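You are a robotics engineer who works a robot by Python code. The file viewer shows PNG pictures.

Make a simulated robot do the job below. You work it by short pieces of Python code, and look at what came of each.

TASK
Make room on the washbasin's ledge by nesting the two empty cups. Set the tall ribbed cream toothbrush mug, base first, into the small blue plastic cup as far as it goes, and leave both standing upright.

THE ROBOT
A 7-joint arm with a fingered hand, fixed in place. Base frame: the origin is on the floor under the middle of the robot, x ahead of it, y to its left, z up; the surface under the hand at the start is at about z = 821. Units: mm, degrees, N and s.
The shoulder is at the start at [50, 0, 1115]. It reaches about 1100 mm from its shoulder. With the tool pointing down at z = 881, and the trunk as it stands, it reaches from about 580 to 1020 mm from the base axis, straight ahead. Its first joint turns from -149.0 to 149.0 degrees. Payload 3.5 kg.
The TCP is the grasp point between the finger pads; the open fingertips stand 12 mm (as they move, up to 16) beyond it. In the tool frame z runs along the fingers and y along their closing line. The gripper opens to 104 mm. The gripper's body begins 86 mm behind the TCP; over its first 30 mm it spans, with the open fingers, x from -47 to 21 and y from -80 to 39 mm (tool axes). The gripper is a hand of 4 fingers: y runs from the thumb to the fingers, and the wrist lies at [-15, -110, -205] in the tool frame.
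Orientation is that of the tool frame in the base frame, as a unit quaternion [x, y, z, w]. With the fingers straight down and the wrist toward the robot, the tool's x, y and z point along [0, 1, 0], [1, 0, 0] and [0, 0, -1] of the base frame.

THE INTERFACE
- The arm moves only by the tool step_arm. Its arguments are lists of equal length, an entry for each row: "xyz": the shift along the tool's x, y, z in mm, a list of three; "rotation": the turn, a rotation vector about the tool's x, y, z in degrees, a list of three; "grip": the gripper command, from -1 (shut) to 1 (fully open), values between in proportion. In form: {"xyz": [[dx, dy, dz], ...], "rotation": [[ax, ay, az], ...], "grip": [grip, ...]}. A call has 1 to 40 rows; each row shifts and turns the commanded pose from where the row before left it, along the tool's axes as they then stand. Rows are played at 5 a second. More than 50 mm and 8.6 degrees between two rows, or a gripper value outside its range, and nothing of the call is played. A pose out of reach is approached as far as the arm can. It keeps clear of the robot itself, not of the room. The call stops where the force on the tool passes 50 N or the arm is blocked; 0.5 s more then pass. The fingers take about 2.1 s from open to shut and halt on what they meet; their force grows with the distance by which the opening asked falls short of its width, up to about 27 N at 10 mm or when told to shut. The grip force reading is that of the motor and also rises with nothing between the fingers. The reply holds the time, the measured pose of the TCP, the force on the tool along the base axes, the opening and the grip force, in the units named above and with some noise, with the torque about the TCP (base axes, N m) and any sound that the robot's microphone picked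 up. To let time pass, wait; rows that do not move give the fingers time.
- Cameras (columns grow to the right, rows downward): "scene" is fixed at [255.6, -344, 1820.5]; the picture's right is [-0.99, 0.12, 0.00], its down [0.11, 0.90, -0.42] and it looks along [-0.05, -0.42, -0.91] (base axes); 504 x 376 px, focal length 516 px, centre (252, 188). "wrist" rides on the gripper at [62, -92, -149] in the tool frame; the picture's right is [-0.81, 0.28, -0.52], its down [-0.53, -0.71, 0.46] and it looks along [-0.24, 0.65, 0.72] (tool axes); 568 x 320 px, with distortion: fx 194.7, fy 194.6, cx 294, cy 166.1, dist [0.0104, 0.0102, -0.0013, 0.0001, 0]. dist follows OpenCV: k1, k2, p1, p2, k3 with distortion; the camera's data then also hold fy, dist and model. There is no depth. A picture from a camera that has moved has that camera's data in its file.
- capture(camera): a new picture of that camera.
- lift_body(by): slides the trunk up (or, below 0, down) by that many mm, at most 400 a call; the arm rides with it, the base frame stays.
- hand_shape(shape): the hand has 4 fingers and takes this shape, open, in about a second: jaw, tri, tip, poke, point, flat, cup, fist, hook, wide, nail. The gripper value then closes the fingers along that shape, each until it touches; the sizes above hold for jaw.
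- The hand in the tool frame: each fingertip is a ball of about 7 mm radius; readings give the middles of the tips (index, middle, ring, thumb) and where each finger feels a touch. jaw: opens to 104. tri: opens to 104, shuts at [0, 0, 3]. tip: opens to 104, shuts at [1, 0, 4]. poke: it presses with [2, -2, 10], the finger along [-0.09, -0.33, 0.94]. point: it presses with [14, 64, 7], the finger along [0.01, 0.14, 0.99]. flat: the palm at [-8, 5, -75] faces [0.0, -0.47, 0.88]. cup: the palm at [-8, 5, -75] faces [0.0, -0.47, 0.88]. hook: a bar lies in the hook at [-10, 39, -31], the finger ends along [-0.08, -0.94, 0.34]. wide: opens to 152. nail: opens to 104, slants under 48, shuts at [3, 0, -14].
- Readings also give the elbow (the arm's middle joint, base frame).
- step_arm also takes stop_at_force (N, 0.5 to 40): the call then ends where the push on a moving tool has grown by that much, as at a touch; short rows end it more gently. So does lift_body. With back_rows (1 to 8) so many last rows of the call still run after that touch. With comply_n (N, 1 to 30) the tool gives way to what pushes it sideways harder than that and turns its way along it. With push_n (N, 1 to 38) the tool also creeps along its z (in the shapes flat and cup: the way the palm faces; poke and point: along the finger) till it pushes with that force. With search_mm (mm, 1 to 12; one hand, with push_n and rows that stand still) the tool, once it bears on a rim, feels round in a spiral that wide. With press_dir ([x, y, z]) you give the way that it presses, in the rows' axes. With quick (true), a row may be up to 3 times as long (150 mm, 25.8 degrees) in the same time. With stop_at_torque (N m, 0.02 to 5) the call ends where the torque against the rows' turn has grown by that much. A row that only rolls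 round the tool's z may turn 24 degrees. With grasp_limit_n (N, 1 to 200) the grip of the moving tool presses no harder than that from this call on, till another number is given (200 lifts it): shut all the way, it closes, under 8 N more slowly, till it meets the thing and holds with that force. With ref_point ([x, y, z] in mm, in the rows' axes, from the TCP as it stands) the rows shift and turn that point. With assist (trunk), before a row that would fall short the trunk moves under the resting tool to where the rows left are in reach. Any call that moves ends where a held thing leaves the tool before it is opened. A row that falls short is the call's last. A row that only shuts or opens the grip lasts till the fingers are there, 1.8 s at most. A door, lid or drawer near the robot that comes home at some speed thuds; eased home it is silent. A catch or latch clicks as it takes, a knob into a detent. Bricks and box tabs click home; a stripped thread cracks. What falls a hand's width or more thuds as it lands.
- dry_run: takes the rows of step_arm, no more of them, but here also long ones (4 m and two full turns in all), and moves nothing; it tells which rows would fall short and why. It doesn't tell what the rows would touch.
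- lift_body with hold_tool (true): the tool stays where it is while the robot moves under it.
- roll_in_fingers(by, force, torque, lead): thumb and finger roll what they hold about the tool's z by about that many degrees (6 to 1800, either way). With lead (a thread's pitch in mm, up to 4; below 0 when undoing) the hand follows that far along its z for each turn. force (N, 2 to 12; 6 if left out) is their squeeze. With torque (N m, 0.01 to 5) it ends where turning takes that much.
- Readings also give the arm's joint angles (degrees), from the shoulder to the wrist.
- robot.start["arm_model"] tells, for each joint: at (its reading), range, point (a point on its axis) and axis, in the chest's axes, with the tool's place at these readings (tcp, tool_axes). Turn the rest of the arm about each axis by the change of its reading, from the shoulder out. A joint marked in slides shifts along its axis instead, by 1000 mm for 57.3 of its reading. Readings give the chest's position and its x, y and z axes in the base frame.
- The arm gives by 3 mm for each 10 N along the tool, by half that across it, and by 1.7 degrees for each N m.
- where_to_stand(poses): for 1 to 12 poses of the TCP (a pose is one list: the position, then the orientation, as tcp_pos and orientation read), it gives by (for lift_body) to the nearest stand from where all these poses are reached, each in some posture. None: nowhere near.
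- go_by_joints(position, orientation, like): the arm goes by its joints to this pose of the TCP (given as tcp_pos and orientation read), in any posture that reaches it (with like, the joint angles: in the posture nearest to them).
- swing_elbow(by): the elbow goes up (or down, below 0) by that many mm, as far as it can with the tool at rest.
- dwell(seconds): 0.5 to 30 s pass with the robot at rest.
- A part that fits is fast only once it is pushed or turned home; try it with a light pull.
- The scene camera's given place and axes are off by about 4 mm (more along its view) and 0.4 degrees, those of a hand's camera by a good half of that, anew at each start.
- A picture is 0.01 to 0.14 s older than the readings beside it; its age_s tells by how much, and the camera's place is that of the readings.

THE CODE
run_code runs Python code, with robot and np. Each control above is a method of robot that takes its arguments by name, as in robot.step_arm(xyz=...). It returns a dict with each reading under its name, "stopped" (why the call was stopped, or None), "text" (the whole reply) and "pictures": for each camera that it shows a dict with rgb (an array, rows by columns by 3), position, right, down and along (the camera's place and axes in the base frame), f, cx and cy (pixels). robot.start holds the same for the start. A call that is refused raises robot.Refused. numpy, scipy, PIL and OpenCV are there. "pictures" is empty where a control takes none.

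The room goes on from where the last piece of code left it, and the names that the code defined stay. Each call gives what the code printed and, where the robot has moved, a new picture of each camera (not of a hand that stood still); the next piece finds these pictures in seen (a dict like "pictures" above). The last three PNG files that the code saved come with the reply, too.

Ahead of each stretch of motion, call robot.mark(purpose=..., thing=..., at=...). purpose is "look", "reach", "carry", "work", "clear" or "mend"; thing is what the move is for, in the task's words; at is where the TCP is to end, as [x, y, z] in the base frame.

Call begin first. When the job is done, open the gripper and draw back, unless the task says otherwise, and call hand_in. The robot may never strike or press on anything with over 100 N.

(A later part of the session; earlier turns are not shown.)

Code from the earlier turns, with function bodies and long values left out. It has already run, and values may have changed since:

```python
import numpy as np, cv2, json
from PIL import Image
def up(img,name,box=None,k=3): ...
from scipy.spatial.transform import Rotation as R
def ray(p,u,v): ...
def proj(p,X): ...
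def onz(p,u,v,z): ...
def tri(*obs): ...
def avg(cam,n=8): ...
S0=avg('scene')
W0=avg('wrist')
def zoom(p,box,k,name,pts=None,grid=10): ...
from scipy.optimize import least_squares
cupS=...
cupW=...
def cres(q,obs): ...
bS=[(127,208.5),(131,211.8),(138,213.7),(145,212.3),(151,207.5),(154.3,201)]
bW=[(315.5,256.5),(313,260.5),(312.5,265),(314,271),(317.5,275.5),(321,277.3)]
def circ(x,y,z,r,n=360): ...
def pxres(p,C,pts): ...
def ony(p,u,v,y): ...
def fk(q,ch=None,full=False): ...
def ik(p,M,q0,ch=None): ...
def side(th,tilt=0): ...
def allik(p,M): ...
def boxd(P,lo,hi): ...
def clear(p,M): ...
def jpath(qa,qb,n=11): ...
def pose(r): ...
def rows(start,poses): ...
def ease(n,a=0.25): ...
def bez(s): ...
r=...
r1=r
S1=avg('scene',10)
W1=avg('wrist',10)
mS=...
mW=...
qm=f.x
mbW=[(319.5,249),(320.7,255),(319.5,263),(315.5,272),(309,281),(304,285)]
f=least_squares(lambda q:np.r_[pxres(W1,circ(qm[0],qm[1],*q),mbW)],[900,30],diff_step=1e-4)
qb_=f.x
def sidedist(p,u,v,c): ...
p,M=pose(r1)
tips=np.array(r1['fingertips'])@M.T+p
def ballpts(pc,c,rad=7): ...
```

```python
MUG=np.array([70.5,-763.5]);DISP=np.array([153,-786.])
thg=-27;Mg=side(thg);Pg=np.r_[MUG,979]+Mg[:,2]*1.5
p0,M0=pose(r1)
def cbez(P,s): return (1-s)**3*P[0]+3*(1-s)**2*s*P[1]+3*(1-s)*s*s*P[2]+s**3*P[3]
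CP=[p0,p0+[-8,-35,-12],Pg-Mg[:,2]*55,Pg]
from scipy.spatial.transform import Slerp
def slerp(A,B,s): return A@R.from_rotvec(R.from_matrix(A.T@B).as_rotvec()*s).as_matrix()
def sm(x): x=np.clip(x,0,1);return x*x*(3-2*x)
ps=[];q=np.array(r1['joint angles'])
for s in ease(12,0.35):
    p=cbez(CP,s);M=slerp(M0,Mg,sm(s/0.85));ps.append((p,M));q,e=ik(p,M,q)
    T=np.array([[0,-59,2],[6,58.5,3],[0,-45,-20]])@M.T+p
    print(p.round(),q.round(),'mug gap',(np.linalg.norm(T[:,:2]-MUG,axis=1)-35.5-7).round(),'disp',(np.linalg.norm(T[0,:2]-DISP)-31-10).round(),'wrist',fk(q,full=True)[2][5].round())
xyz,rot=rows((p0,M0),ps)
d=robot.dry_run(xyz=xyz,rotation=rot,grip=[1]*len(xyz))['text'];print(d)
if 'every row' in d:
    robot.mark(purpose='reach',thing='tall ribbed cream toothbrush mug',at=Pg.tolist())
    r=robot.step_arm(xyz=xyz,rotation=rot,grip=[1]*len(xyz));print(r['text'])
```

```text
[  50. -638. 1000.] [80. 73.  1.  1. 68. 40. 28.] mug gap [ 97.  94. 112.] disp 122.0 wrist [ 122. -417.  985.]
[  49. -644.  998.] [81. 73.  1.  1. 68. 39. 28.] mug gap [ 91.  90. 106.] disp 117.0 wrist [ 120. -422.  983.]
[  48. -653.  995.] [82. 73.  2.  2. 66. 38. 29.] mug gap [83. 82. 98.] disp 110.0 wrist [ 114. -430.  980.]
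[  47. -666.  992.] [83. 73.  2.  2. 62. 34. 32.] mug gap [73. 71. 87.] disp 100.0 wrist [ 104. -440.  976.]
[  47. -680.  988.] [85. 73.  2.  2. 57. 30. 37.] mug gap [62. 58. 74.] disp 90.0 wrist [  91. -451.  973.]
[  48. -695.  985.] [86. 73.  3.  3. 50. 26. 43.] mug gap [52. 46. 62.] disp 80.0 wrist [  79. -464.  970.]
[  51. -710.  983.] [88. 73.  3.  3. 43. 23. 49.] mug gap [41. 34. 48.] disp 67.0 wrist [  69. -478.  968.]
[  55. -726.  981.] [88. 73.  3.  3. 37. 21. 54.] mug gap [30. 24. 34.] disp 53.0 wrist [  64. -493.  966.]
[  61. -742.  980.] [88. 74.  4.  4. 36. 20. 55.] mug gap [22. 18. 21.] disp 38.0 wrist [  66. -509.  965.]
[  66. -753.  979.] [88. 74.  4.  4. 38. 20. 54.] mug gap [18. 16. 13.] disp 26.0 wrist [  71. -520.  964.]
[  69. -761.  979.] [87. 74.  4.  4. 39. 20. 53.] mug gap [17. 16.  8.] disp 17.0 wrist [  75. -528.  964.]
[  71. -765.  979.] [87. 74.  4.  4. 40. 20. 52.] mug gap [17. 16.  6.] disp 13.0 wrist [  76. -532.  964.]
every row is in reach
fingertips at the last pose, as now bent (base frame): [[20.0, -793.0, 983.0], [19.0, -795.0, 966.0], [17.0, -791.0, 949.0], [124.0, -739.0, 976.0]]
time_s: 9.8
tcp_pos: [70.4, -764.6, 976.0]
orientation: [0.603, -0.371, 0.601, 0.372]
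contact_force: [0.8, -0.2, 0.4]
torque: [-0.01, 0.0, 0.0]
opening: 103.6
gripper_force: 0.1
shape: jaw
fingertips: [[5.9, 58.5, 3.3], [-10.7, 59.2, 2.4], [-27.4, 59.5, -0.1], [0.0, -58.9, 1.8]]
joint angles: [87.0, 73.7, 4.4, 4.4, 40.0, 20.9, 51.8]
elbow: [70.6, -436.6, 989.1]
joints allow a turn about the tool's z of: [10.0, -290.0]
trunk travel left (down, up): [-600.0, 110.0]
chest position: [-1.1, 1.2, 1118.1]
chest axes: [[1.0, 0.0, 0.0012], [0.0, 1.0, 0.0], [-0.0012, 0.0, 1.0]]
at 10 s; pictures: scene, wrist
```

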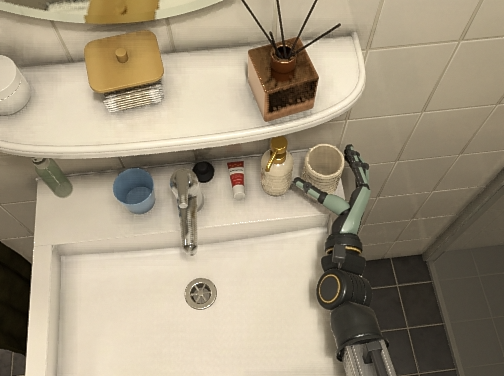

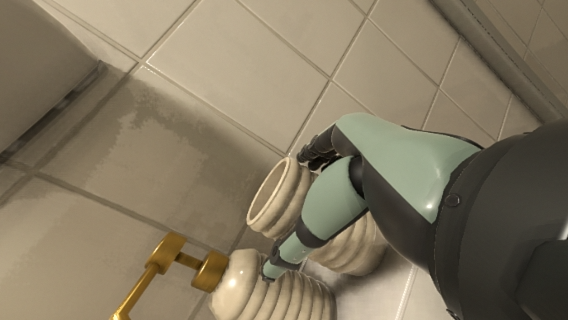

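```python
r2=r
S2=avg('scene',8); W2=avg('wrist',8)
zoom(S2,(270,125,390,240),9,'a.png',proj(S2,circ(70.5,-763.5,1004,32.5,60)))
zoom(W2,(230,140,400,300),7,'b.png',np.r_[proj(W2,circ(70.5,-763.5,1004,32.5,60)),proj(W2,circ(70.5,-763.5,890,30,60))])
```

```text
at 10 s; pictures: a.png, b.png
```

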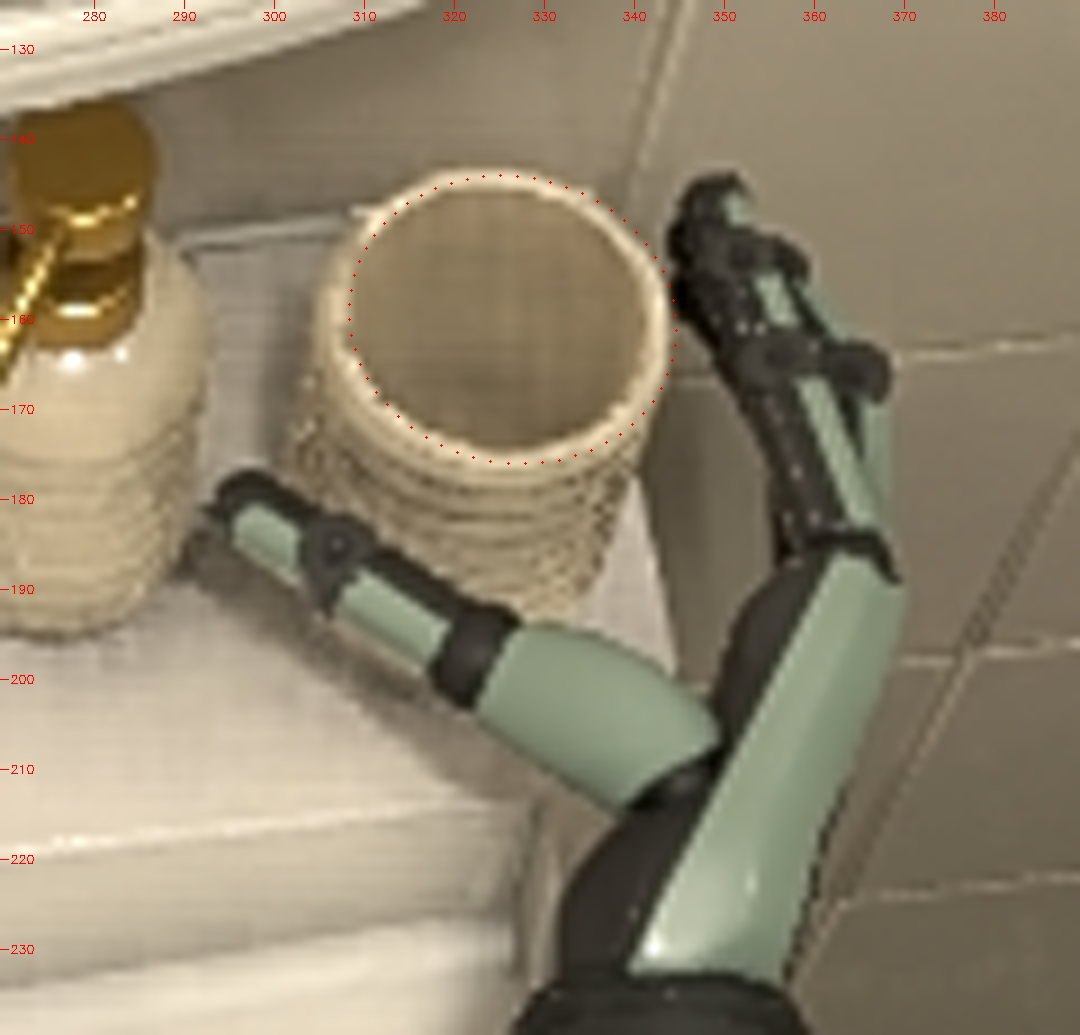

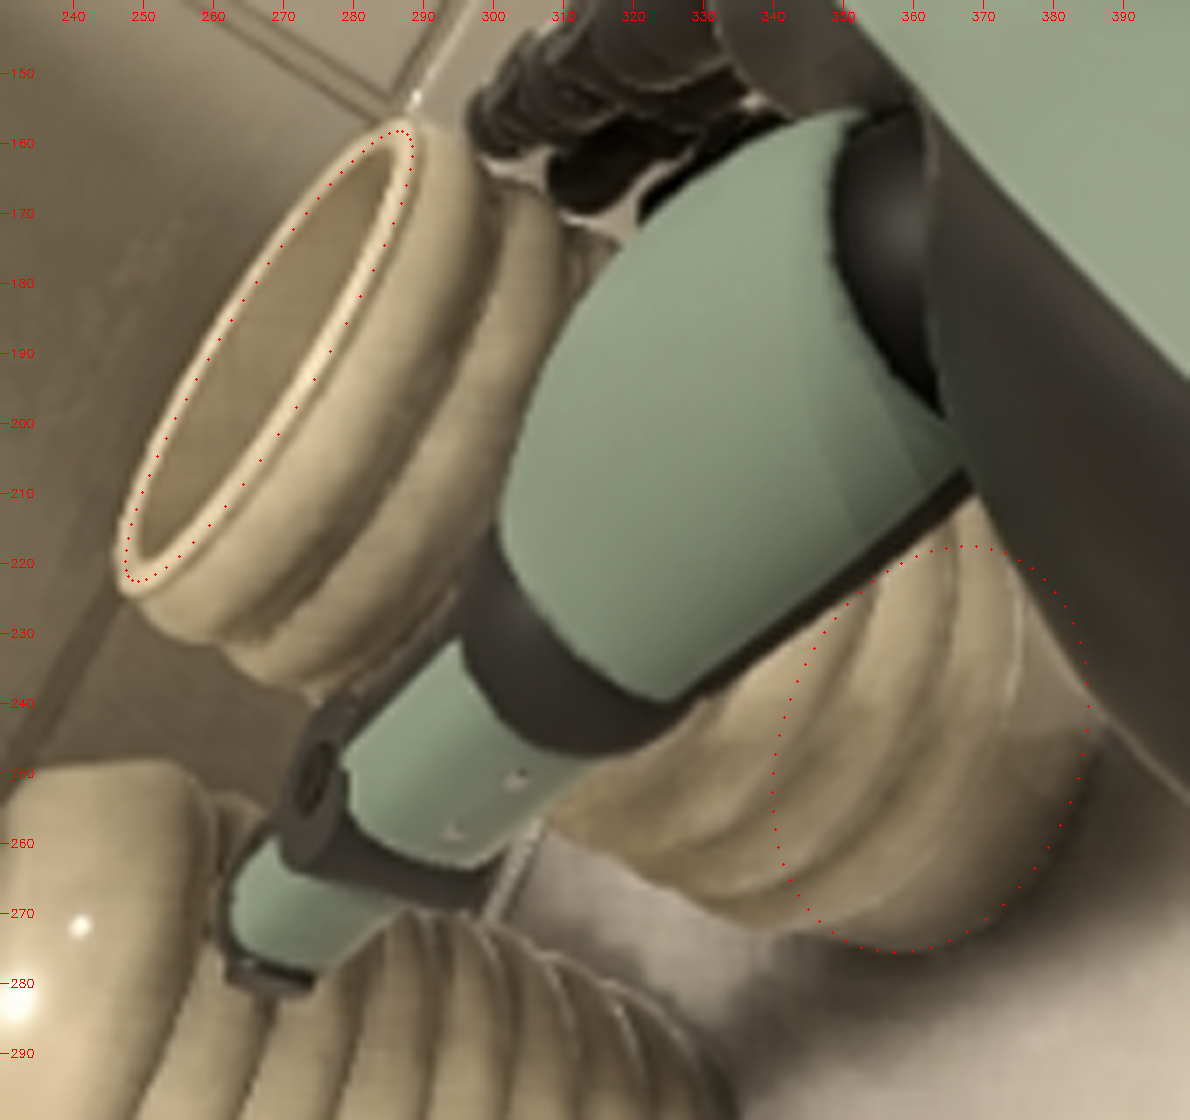

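```python
robot.mark(purpose='reach',thing='tall ribbed cream toothbrush mug',at=r2['tcp_pos'])
r=robot.step_arm(xyz=[[0,0,0]],rotation=[[0,0,0]],grip=[-1],grasp_limit_n=16);print(r['text'])
r3=r
S3=avg('scene',8); W3=avg('wrist',8)
zoom(S3,(270,125,390,240),9,'a.png',proj(S3,circ(72.5,-764.5,1004,32.5,60)))
zoom(W3,(230,140,400,300),7,'b.png',np.r_[proj(W3,circ(70.5,-763.5,1004,32.5,60)),proj(W3,circ(70.5,-763.5,890,30,60))])
```

```text
time_s: 12.1
tcp_pos: [70.6, -764.6, 976.3]
orientation: [0.603, -0.371, 0.601, 0.372]
contact_force: [0.5, -0.5, 0.5]
mean force: [0.12, 0.1, -0.05]
torque: [-0.02, 0.03, 0.0]
opening: 61.7
gripper_force: 16.3
shape: jaw
fingertips: [[5.6, 33.9, 3.6], [-10.8, 33.9, 3.5], [-26.6, 34.2, 0.6], [1.4, -43.1, 3.5]]
touch: [[5.8, 28.8, 3.5], [-11.4, 29.2, 3.5], [-26.8, 28.4, 1.2], [0.6, -36.8, 2.8]]
joint angles: [87.0, 73.7, 4.4, 4.4, 40.0, 20.9, 51.7]
elbow: [70.6, -436.6, 989.1]
joints allow a turn about the tool's z of: [10.0, -290.0]
trunk travel left (down, up): [-600.0, 110.0]
chest position: [-1.0, 1.3, 1118.1]
chest axes: [[1.0, 0.0, 0.0012], [0.0, 1.0, -0.0001], [-0.0012, 0.0001, 1.0]]
at 12 s; pictures: scene, wrist, a.png, b.png
```

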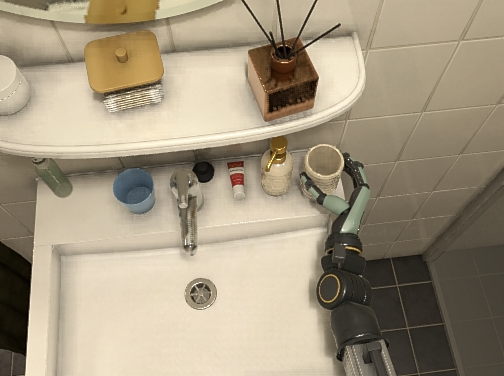

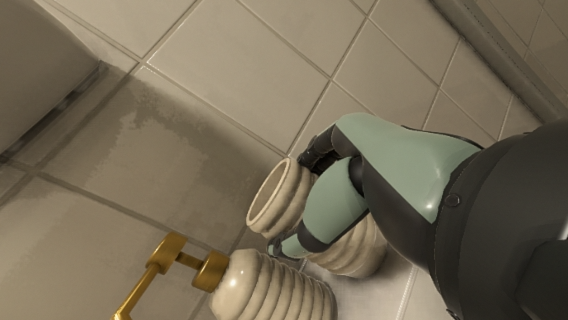

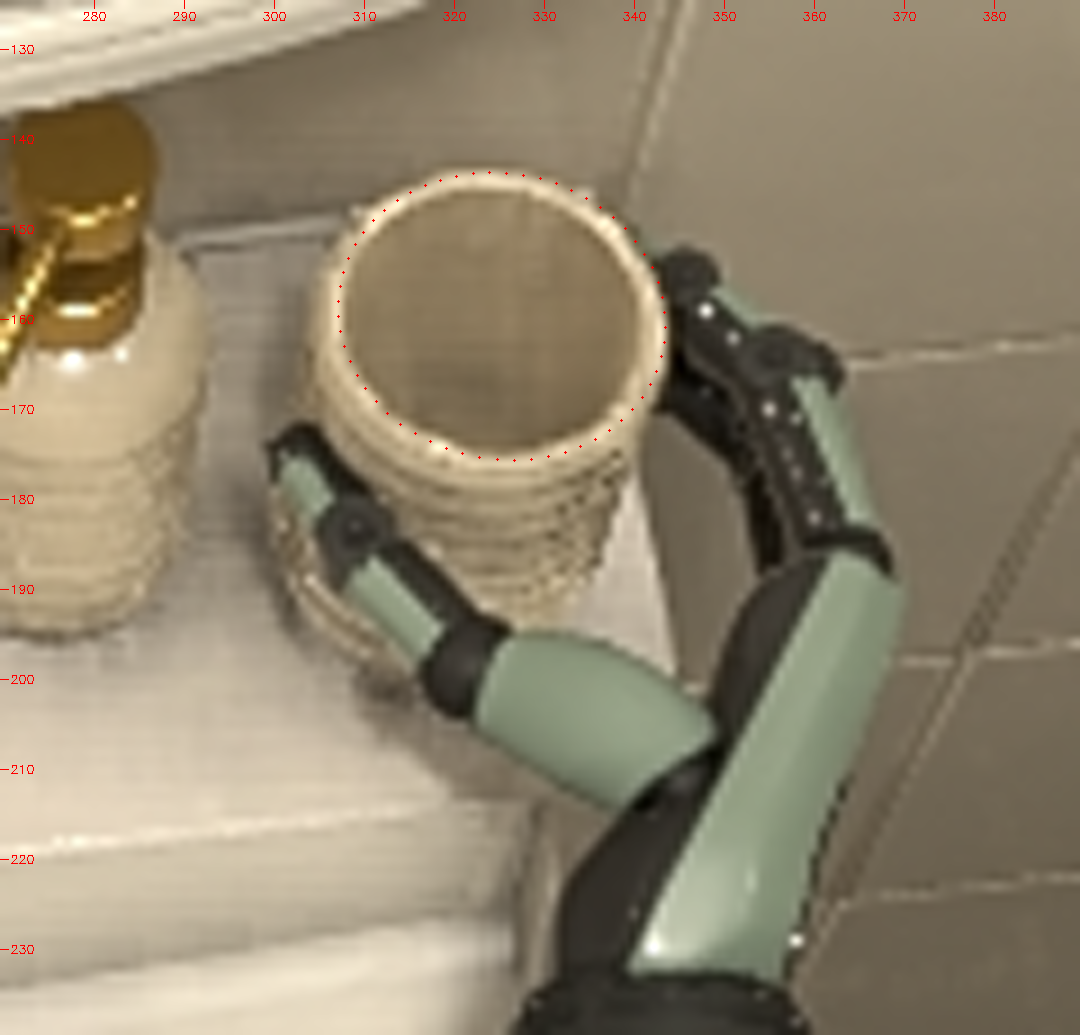

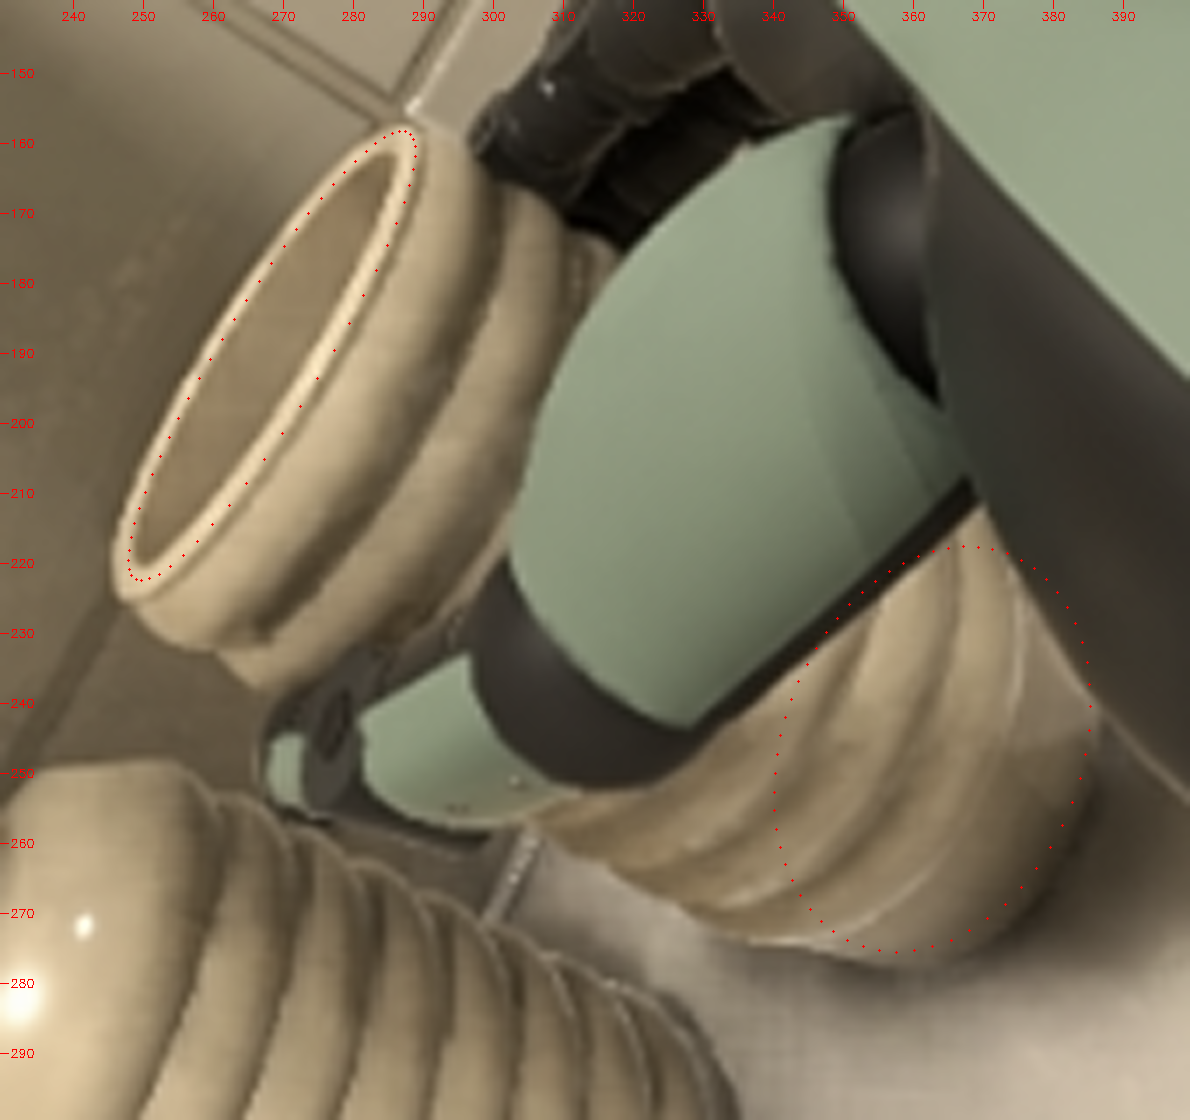

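```python
print('spout',tri((S1,189.5,247),(W0,285,285)),'dome',tri((S1,183.5,181),(W0,335,306)))
for z in (1000,1020,1040): print(z,onz(S1,183.5,182,z).round(),onz(S1,169.5,182,z).round(),onz(S1,182.8,205,z).round())
print('flange',onz(S1,203.3,199,890).round(), 'spout tip',[onz(S1,189.5,253,z).round() for z in (960,980,1000)])
def res(q):
    x,y,z,r,r0=q
    return np.r_[pxres(S0,circ(x,y,z,r),cupS),pxres(S0,circ(x,y,890,r0),bS)]
f=least_squares(res,[426,-775,960,37,30],diff_step=1e-4); print('cup by scene',f.x,np.std(f.fun))
def res(q):
    x,y,z,r,r0=q
    return np.r_[pxres(W0,circ(x,y,z,r),cupW),pxres(W0,circ(x,y,890,r0),bW)]
f=least_squares(res,[426,-775,960,37,30],diff_step=1e-4); print('cup by wrist',f.x,np.std(f.fun))
p3,M3=pose(r3)
ims=[]
for P in ([424,-777,1062],[432,-735,1068],[435,-700,1075]):
    M=side(12);pts=[]
    for C in (circ(427,-777,956,37.5,60),circ(427,-777,890,28.5,60)):
        pts.append(proj(W3,((C-P)@M)@M3.T+p3))
    im=cv2.resize(W3['rgb'][140:,200:500],None,fx=2,fy=2).copy()
    for u,v in np.concatenate(pts): cv2.circle(im,(int((u-200)*2),int((v-140)*2)),1,(0,120,255),-1)
    ims.append(im)
Image.fromarray(np.concatenate(ims,0)).save('a.png')
```

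```text
spout (array([ 328.29319132, -635.24730105,  984.46994379]), [np.float64(1.4590960942271247), np.float64(1.45909609422706)]) dome (array([ 328.82518221, -751.09240233, 1004.68916769]), [np.float64(1.5057478977904015), np.float64(1.5057478977904704)])
1000 [ 328. -752. 1000.] [ 352. -755. 1000.] [ 332. -708. 1000.]
1020 [ 326. -742. 1020.] [ 350. -745. 1020.] [ 330. -699. 1020.]
1040 [ 324. -732. 1040.] [ 348. -735. 1040.] [ 328. -690. 1040.]
flange [ 301. -765.  890.] spout tip [array([ 330., -634.,  960.]), array([ 328., -627.,  980.]), array([ 326., -620., 1000.])]
cup by scene [ 425.82670737 -778.54247069  954.80010929   37.54134466   29.58373311] 0.15089145095951312
cup by wrist [ 430.03312278 -778.28254815  955.75906983   38.01086057   28.34811279] 0.2641833644055165
at 12 s; pictures: a.png
```

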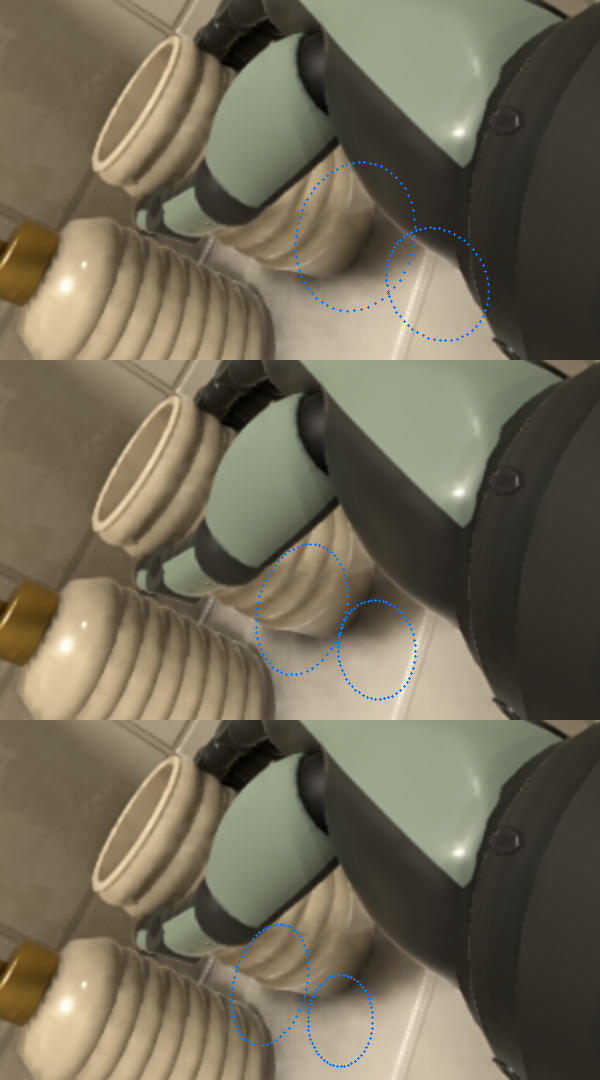

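```python
from scipy.interpolate import CubicSpline
CUP=np.array([427.,-778.]);mug_t=np.array([-86.3,-3.5,1.5])
Rz=lambda a:R.from_euler('z',a,degrees=True).as_matrix()
Mh=Rz(-39)@M3
Ph=np.r_[CUP,971]-Mh@mug_t
WP=np.array([p3,p3+[0,1,14],[75,-740,1017],[105,-680,1055],[190,-630,1092],[325,-610,1112],[420,-648,1098],[437,-725,1072],Ph])
t=np.r_[0,np.cumsum(np.linalg.norm(np.diff(WP,axis=0),axis=1))];cs=CubicSpline(t/t[-1],WP)
ps=[];q=np.array(r3['joint angles'])
for s in ease(27,0.3):
    p=cs(s);M=Rz(-39*sm((s-0.05)/0.8))@M3;ps.append((p,M));q,e=ik(p,M,q)
    mp=np.concatenate([circ(*(p+M@mug_t)[:2],p[2]-86+h,35,16) for h in (0,30,60,114)])
    hp=np.array([[6,45,5],[-35,45,5],[-35,65,-30],[-47,50,-70],[0,-52,8],[-12,-55,-30],[-47,-40,-120]])@M.T+p
    A=np.r_[mp,hp]
    print(p.round(),q.round(),{k:round(boxd(A,*v)) for k,v in {'lever':([316,-760,990],[340,-683,1055]),'body':([303,-790,890],[353,-730,1035]),'spout':([312,-760,890],[344,-618,1000]),'disp':([123,-818,890],[186,-756,1045]),'noz':([165,-770,1025],[188,-732,1048])}.items()})
xyz,rot=rows((p3,M3),ps)
d=robot.dry_run(xyz=xyz,rotation=rot,grip=[-1]*len(xyz))['text'];print(d,np.linalg.norm(xyz,axis=1).max())
```

```text
[  70. -765.  981.] [87. 74.  4.  4. 41. 20. 51.] {'lever': 196, 'body': 182, 'spout': 191, 'disp': 8, 'noz': 58}
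[  71. -764.  990.] [87. 75.  4.  4. 43. 20. 49.] {'lever': 195, 'body': 182, 'spout': 191, 'disp': 9, 'noz': 56}
[  71. -758. 1000.] [87. 76.  4.  4. 45. 19. 47.] {'lever': 195, 'body': 182, 'spout': 191, 'disp': 13, 'noz': 50}
[  73. -747. 1012.] [87. 77.  4.  4. 47. 19. 44.] {'lever': 192, 'body': 179, 'spout': 189, 'disp': 14, 'noz': 44}
[  78. -731. 1024.] [86. 78.  3.  3. 52. 19. 40.] {'lever': 188, 'body': 176, 'spout': 186, 'disp': 15, 'noz': 41}
[  85. -712. 1036.] [84. 79.  3.  3. 58. 20. 33.] {'lever': 181, 'body': 171, 'spout': 180, 'disp': 22, 'noz': 46}
[  96. -691. 1048.] [82. 80.  2.  2. 66. 23. 26.] {'lever': 169, 'body': 165, 'spout': 172, 'disp': 34, 'noz': 43}
[ 114. -671. 1061.] [78. 81.  2.  2. 73. 28. 19.] {'lever': 153, 'body': 157, 'spout': 159, 'disp': 50, 'noz': 43}
[ 136. -655. 1072.] [74. 82.  1.  1. 79. 35. 13.] {'lever': 135, 'body': 145, 'spout': 137, 'disp': 66, 'noz': 46}
[ 161. -641. 1083.] [69. 84.  1.  1. 83. 43.  9.] {'lever': 116, 'body': 129, 'spout': 112, 'disp': 79, 'noz': 55}
[ 189. -630. 1092.] [64. 85.  2.  2. 86. 51.  6.] {'lever': 99, 'body': 114, 'spout': 85, 'disp': 90, 'noz': 66}
[ 216. -622. 1099.] [59. 86.  2.  2. 88. 59.  4.] {'lever': 79, 'body': 101, 'spout': 59, 'disp': 103, 'noz': 80}
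[ 245. -615. 1105.] [55. 87.  3.  3. 89. 67.  3.] {'lever': 60, 'body': 92, 'spout': 35, 'disp': 119, 'noz': 96}
[ 274. -610. 1109.] [51. 88.  3.  3. 89. 74.  2.] {'lever': 46, 'body': 87, 'spout': 24, 'disp': 137, 'noz': 115}
[ 304. -609. 1112.] [48. 88.  4.  4. 90. 81.  2.] {'lever': 38, 'body': 85, 'spout': 26, 'disp': 155, 'noz': 135}
[ 336. -611. 1112.] [45. 88.  5.  5. 90. 86.  2.] {'lever': 35, 'body': 82, 'spout': 26, 'disp': 174, 'noz': 158}
[ 367. -617. 1110.] [43. 88.  6.  6. 90. 91.  2.] {'lever': 36, 'body': 78, 'spout': 24, 'disp': 195, 'noz': 179}
[ 395. -628. 1105.] [42. 88.  7.  7. 90. 94.  2.] {'lever': 44, 'body': 75, 'spout': 27, 'disp': 211, 'noz': 195}
[ 418. -645. 1099.] [42. 87.  8.  8. 90. 96.  2.] {'lever': 53, 'body': 72, 'spout': 44, 'disp': 220, 'noz': 206}
[ 432. -669. 1090.] [43. 87.  9.  9. 90. 96.  3.] {'lever': 50, 'body': 66, 'spout': 56, 'disp': 221, 'noz': 210}
[ 437. -695. 1082.] [44. 86. 10. 10. 90. 95.  4.] {'lever': 51, 'body': 57, 'spout': 59, 'disp': 216, 'noz': 208}
[ 438. -718. 1074.] [45. 86. 11. 11. 90. 94.  4.] {'lever': 41, 'body': 43, 'spout': 54, 'disp': 211, 'noz': 201}
[ 435. -738. 1068.] [46. 85. 11. 11. 90. 93.  4.] {'lever': 38, 'body': 37, 'spout': 47, 'disp': 201, 'noz': 194}
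[ 432. -754. 1063.] [47. 85. 11. 11. 90. 92.  5.] {'lever': 35, 'body': 29, 'spout': 42, 'disp': 194, 'noz': 188}
[ 428. -765. 1060.] [48. 85. 11. 11. 90. 91.  5.] {'lever': 31, 'body': 20, 'spout': 37, 'disp': 188, 'noz': 184}
[ 426. -772. 1058.] [49. 85. 11. 11. 90. 91.  5.] {'lever': 29, 'body': 16, 'spout': 34, 'disp': 185, 'noz': 181}
[ 424. -776. 1057.] [49. 85. 11. 11. 90. 91.  5.] {'lever': 27, 'body': 14, 'spout': 32, 'disp': 182, 'noz': 179}
every row is in reach
fingertips at the last pose, as now bent (base frame): [[389.0, -771.0, 1064.0], [389.0, -771.0, 1047.0], [390.0, -767.0, 1031.0], [465.0, -786.0, 1059.0]] 31.9909618329975
at 12 s; pictures: scene, wrist
```

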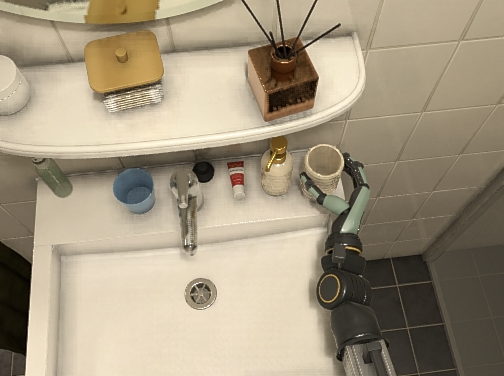

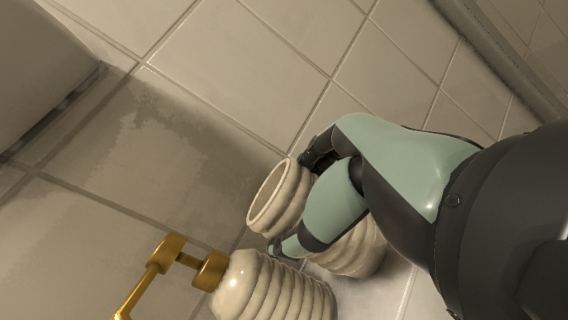

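```python
Mh=Rz(-42)@M3;Ph=np.r_[CUP,971]-Mh@mug_t;WP[-1]=Ph;WP[5]=[325,-606,1116]
t=np.r_[0,np.cumsum(np.linalg.norm(np.diff(WP,axis=0),axis=1))];cs=CubicSpline(t/t[-1],WP)
ps=[(cs(s),Rz(-42*sm((s-0.05)/0.85))@M3) for s in ease(27,0.3)]
xyz,rot=rows((p3,M3),ps)
d=robot.dry_run(xyz=xyz,rotation=rot,grip=[-1]*len(xyz))['text'];print(d,Ph)
if 'every row' in d:
    robot.mark(purpose='carry',thing='tall ribbed cream toothbrush mug',at=Ph.tolist())
    r=robot.step_arm(xyz=xyz,rotation=rot,grip=[-1]*len(xyz));print(r['text'])
    r4=r;p4,M4=pose(r4);print(M4.round(4))
    S4=avg('scene',10); W4=avg('wrist',10)
    c=p4+M4@mug_t;top=c+M4[:,0]*114;print(c,top)
    zoom(S4,(70,125,210,250),9,'a.png',np.r_[proj(S4,circ(*top,32.5,60)),proj(S4,circ(425.8,-778.5,954.8,37.5,60))])
    zoom(W4,(230,140,460,320),6,'b.png',np.r_[proj(W4,circ(*top,32.5,60)),proj(W4,circ(*c,30,60)),proj(W4,circ(*CUP,955,37.5,60)),proj(W4,circ(*CUP,890,29,60))])
```

```text
every row is in reach
fingertips at the last pose, as now bent (base frame): [[390.0, -769.0, 1064.0], [390.0, -769.0, 1047.0], [391.0, -765.0, 1031.0], [464.0, -788.0, 1058.0]] [ 424.20792863 -775.82646865 1057.31147142]
time_s: 19.0
tcp_pos: [425.5, -773.7, 1059.1]
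orientation: [-0.431, 0.562, -0.429, -0.561]
contact_force: [0.1, 0.0, -1.9]
torque: [0.01, -0.02, 0.02]
opening: 60.7
gripper_force: 16.1
shape: jaw
fingertips: [[5.0, 33.3, 4.1], [-12.0, 32.8, 3.5], [-27.6, 33.1, -0.3], [-0.3, -43.1, 3.0]]
touch: [[5.3, 28.3, 4.2], [-13.0, 28.1, 4.6], [-27.4, 27.3, -0.5], [-1.1, -37.9, 2.3]]
joint angles: [48.5, 84.9, 11.8, 11.8, 90.5, 93.7, 5.1]
elbow: [517.1, -533.2, 1048.9]
joints allow a turn about the tool's z of: [160.0, -170.0]
trunk travel left (down, up): [-600.0, 110.0]
chest position: [-1.0, 0.4, 1117.5]
chest axes: [[1.0, 0.0, 0.0003], [0.0, 1.0, 0.0002], [-0.0003, -0.0002, 1.0]]
[[ 6.000e-04 -9.654e-01 -2.607e-01]
 [-3.100e-03  2.607e-01 -9.654e-01]
 [ 1.000e+00  1.400e-03 -2.800e-03]]
[ 428.43648921 -775.79252174  972.79131919] [ 428.50452224 -776.14647584 1086.79074939]
at 19 s; pictures: scene, wrist, a.png, b.png
```

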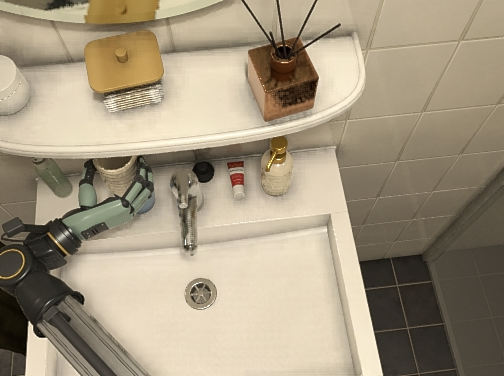

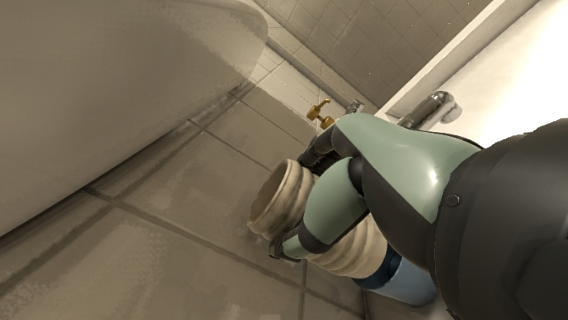

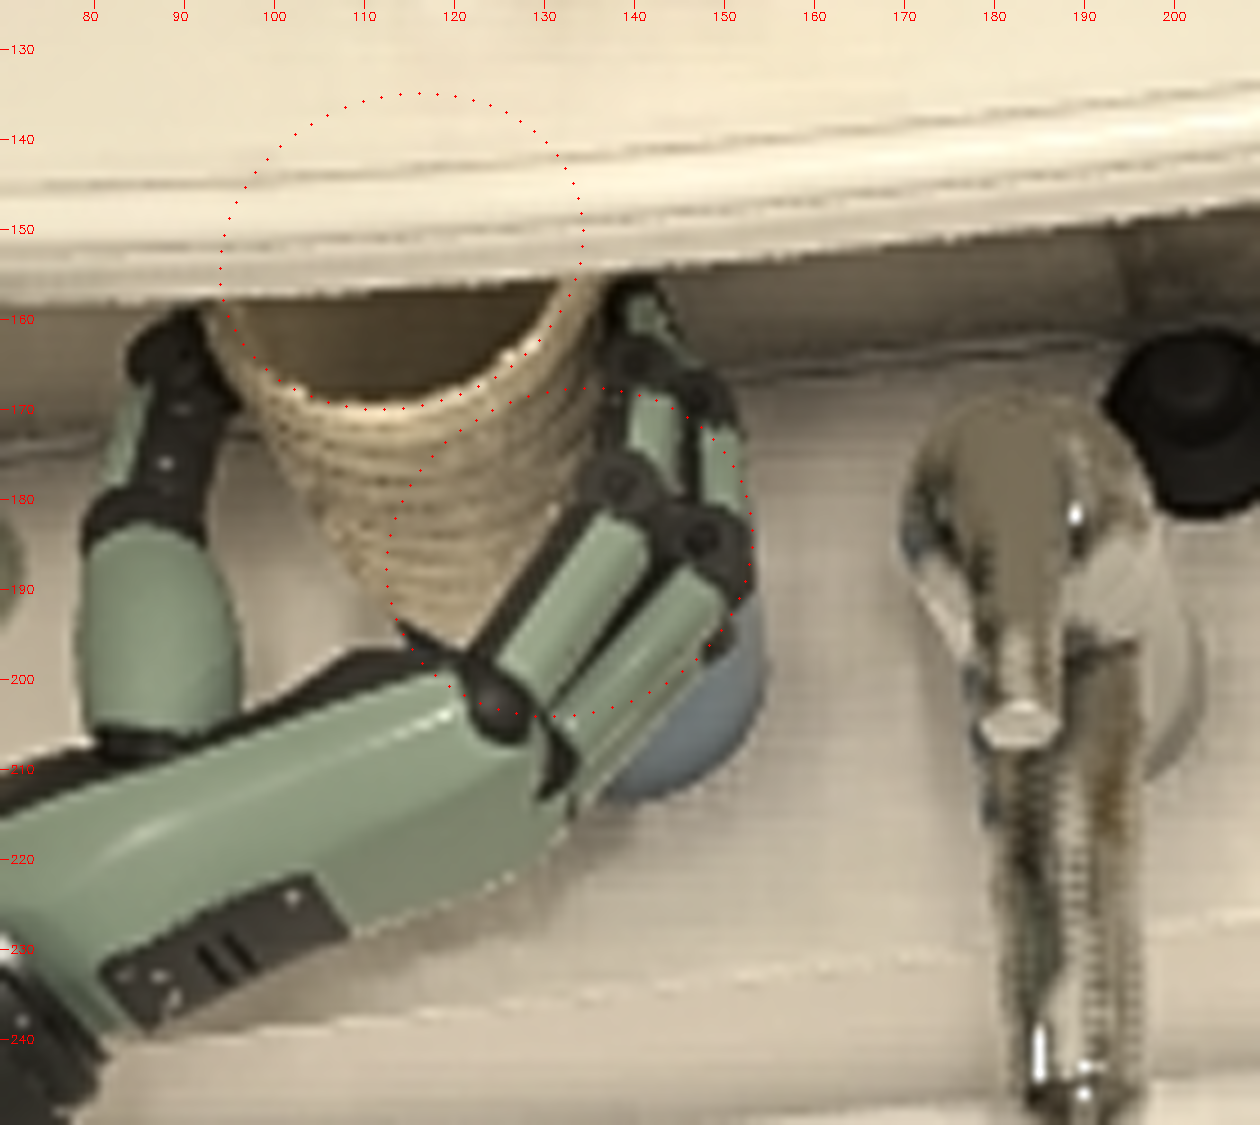

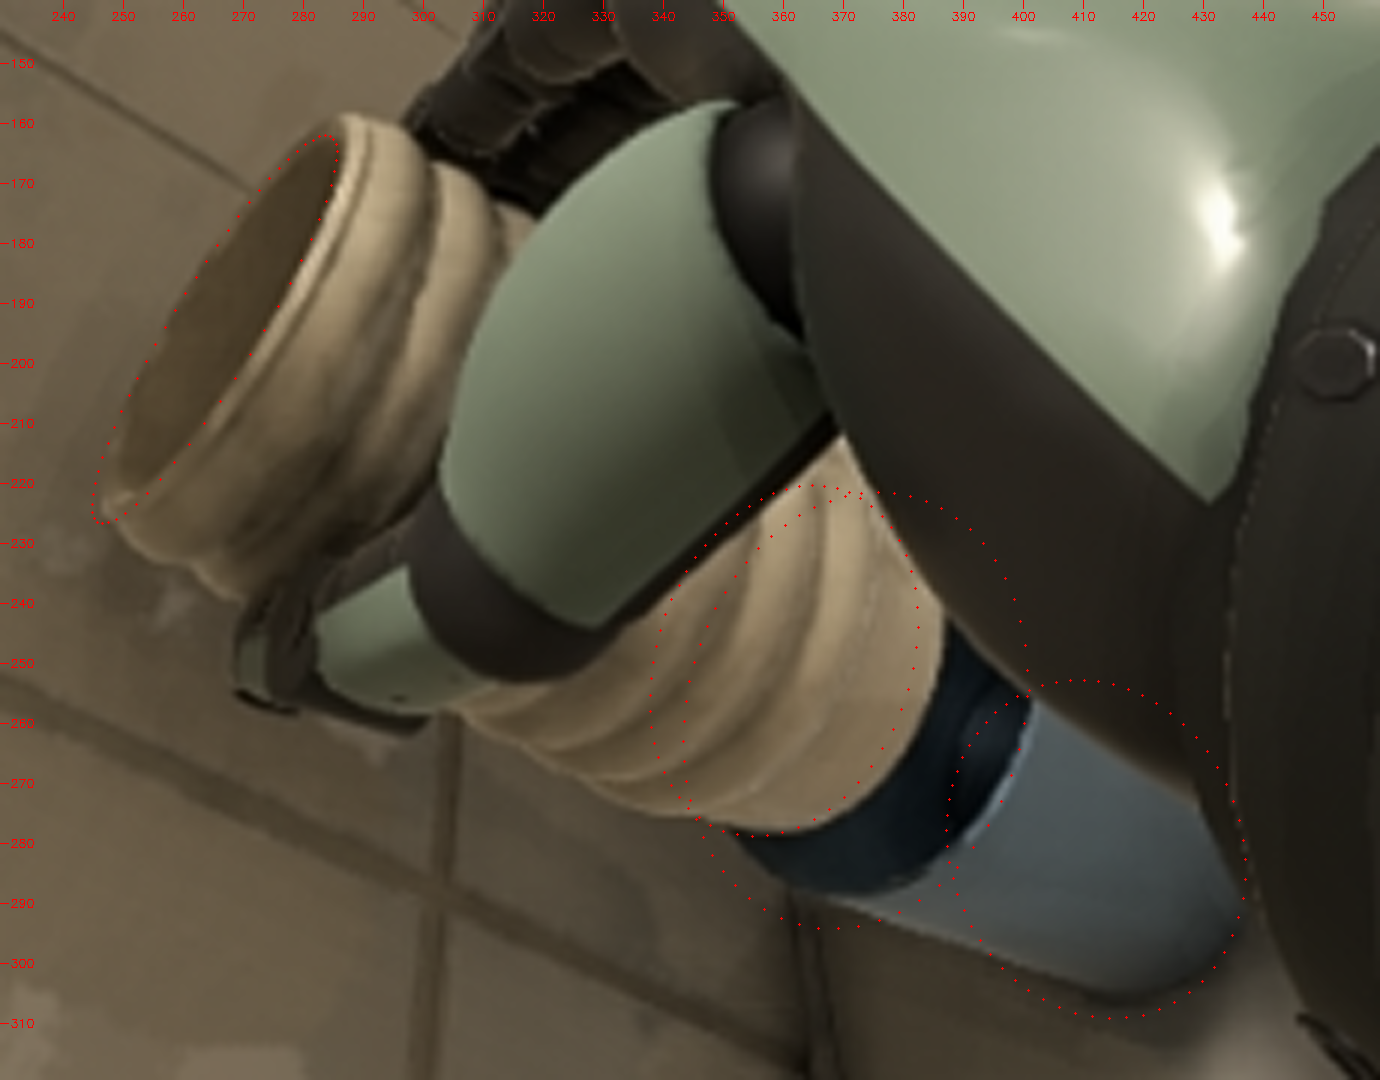

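```python
def bright(p,g=0.6):
    q=dict(p);q['rgb']=(255*(p['rgb']/255.)**g).astype(np.uint8);return q
zoom(bright(W4),(330,225,445,315),12,'a.png',grid=5)
zoom(bright(W4),(238,150,320,245),12,'b.png',grid=5)
zoom(W2,(238,150,320,245),12,'c.png',grid=5)
```

```text
at 19 s; pictures: a.png, b.png, c.png
```

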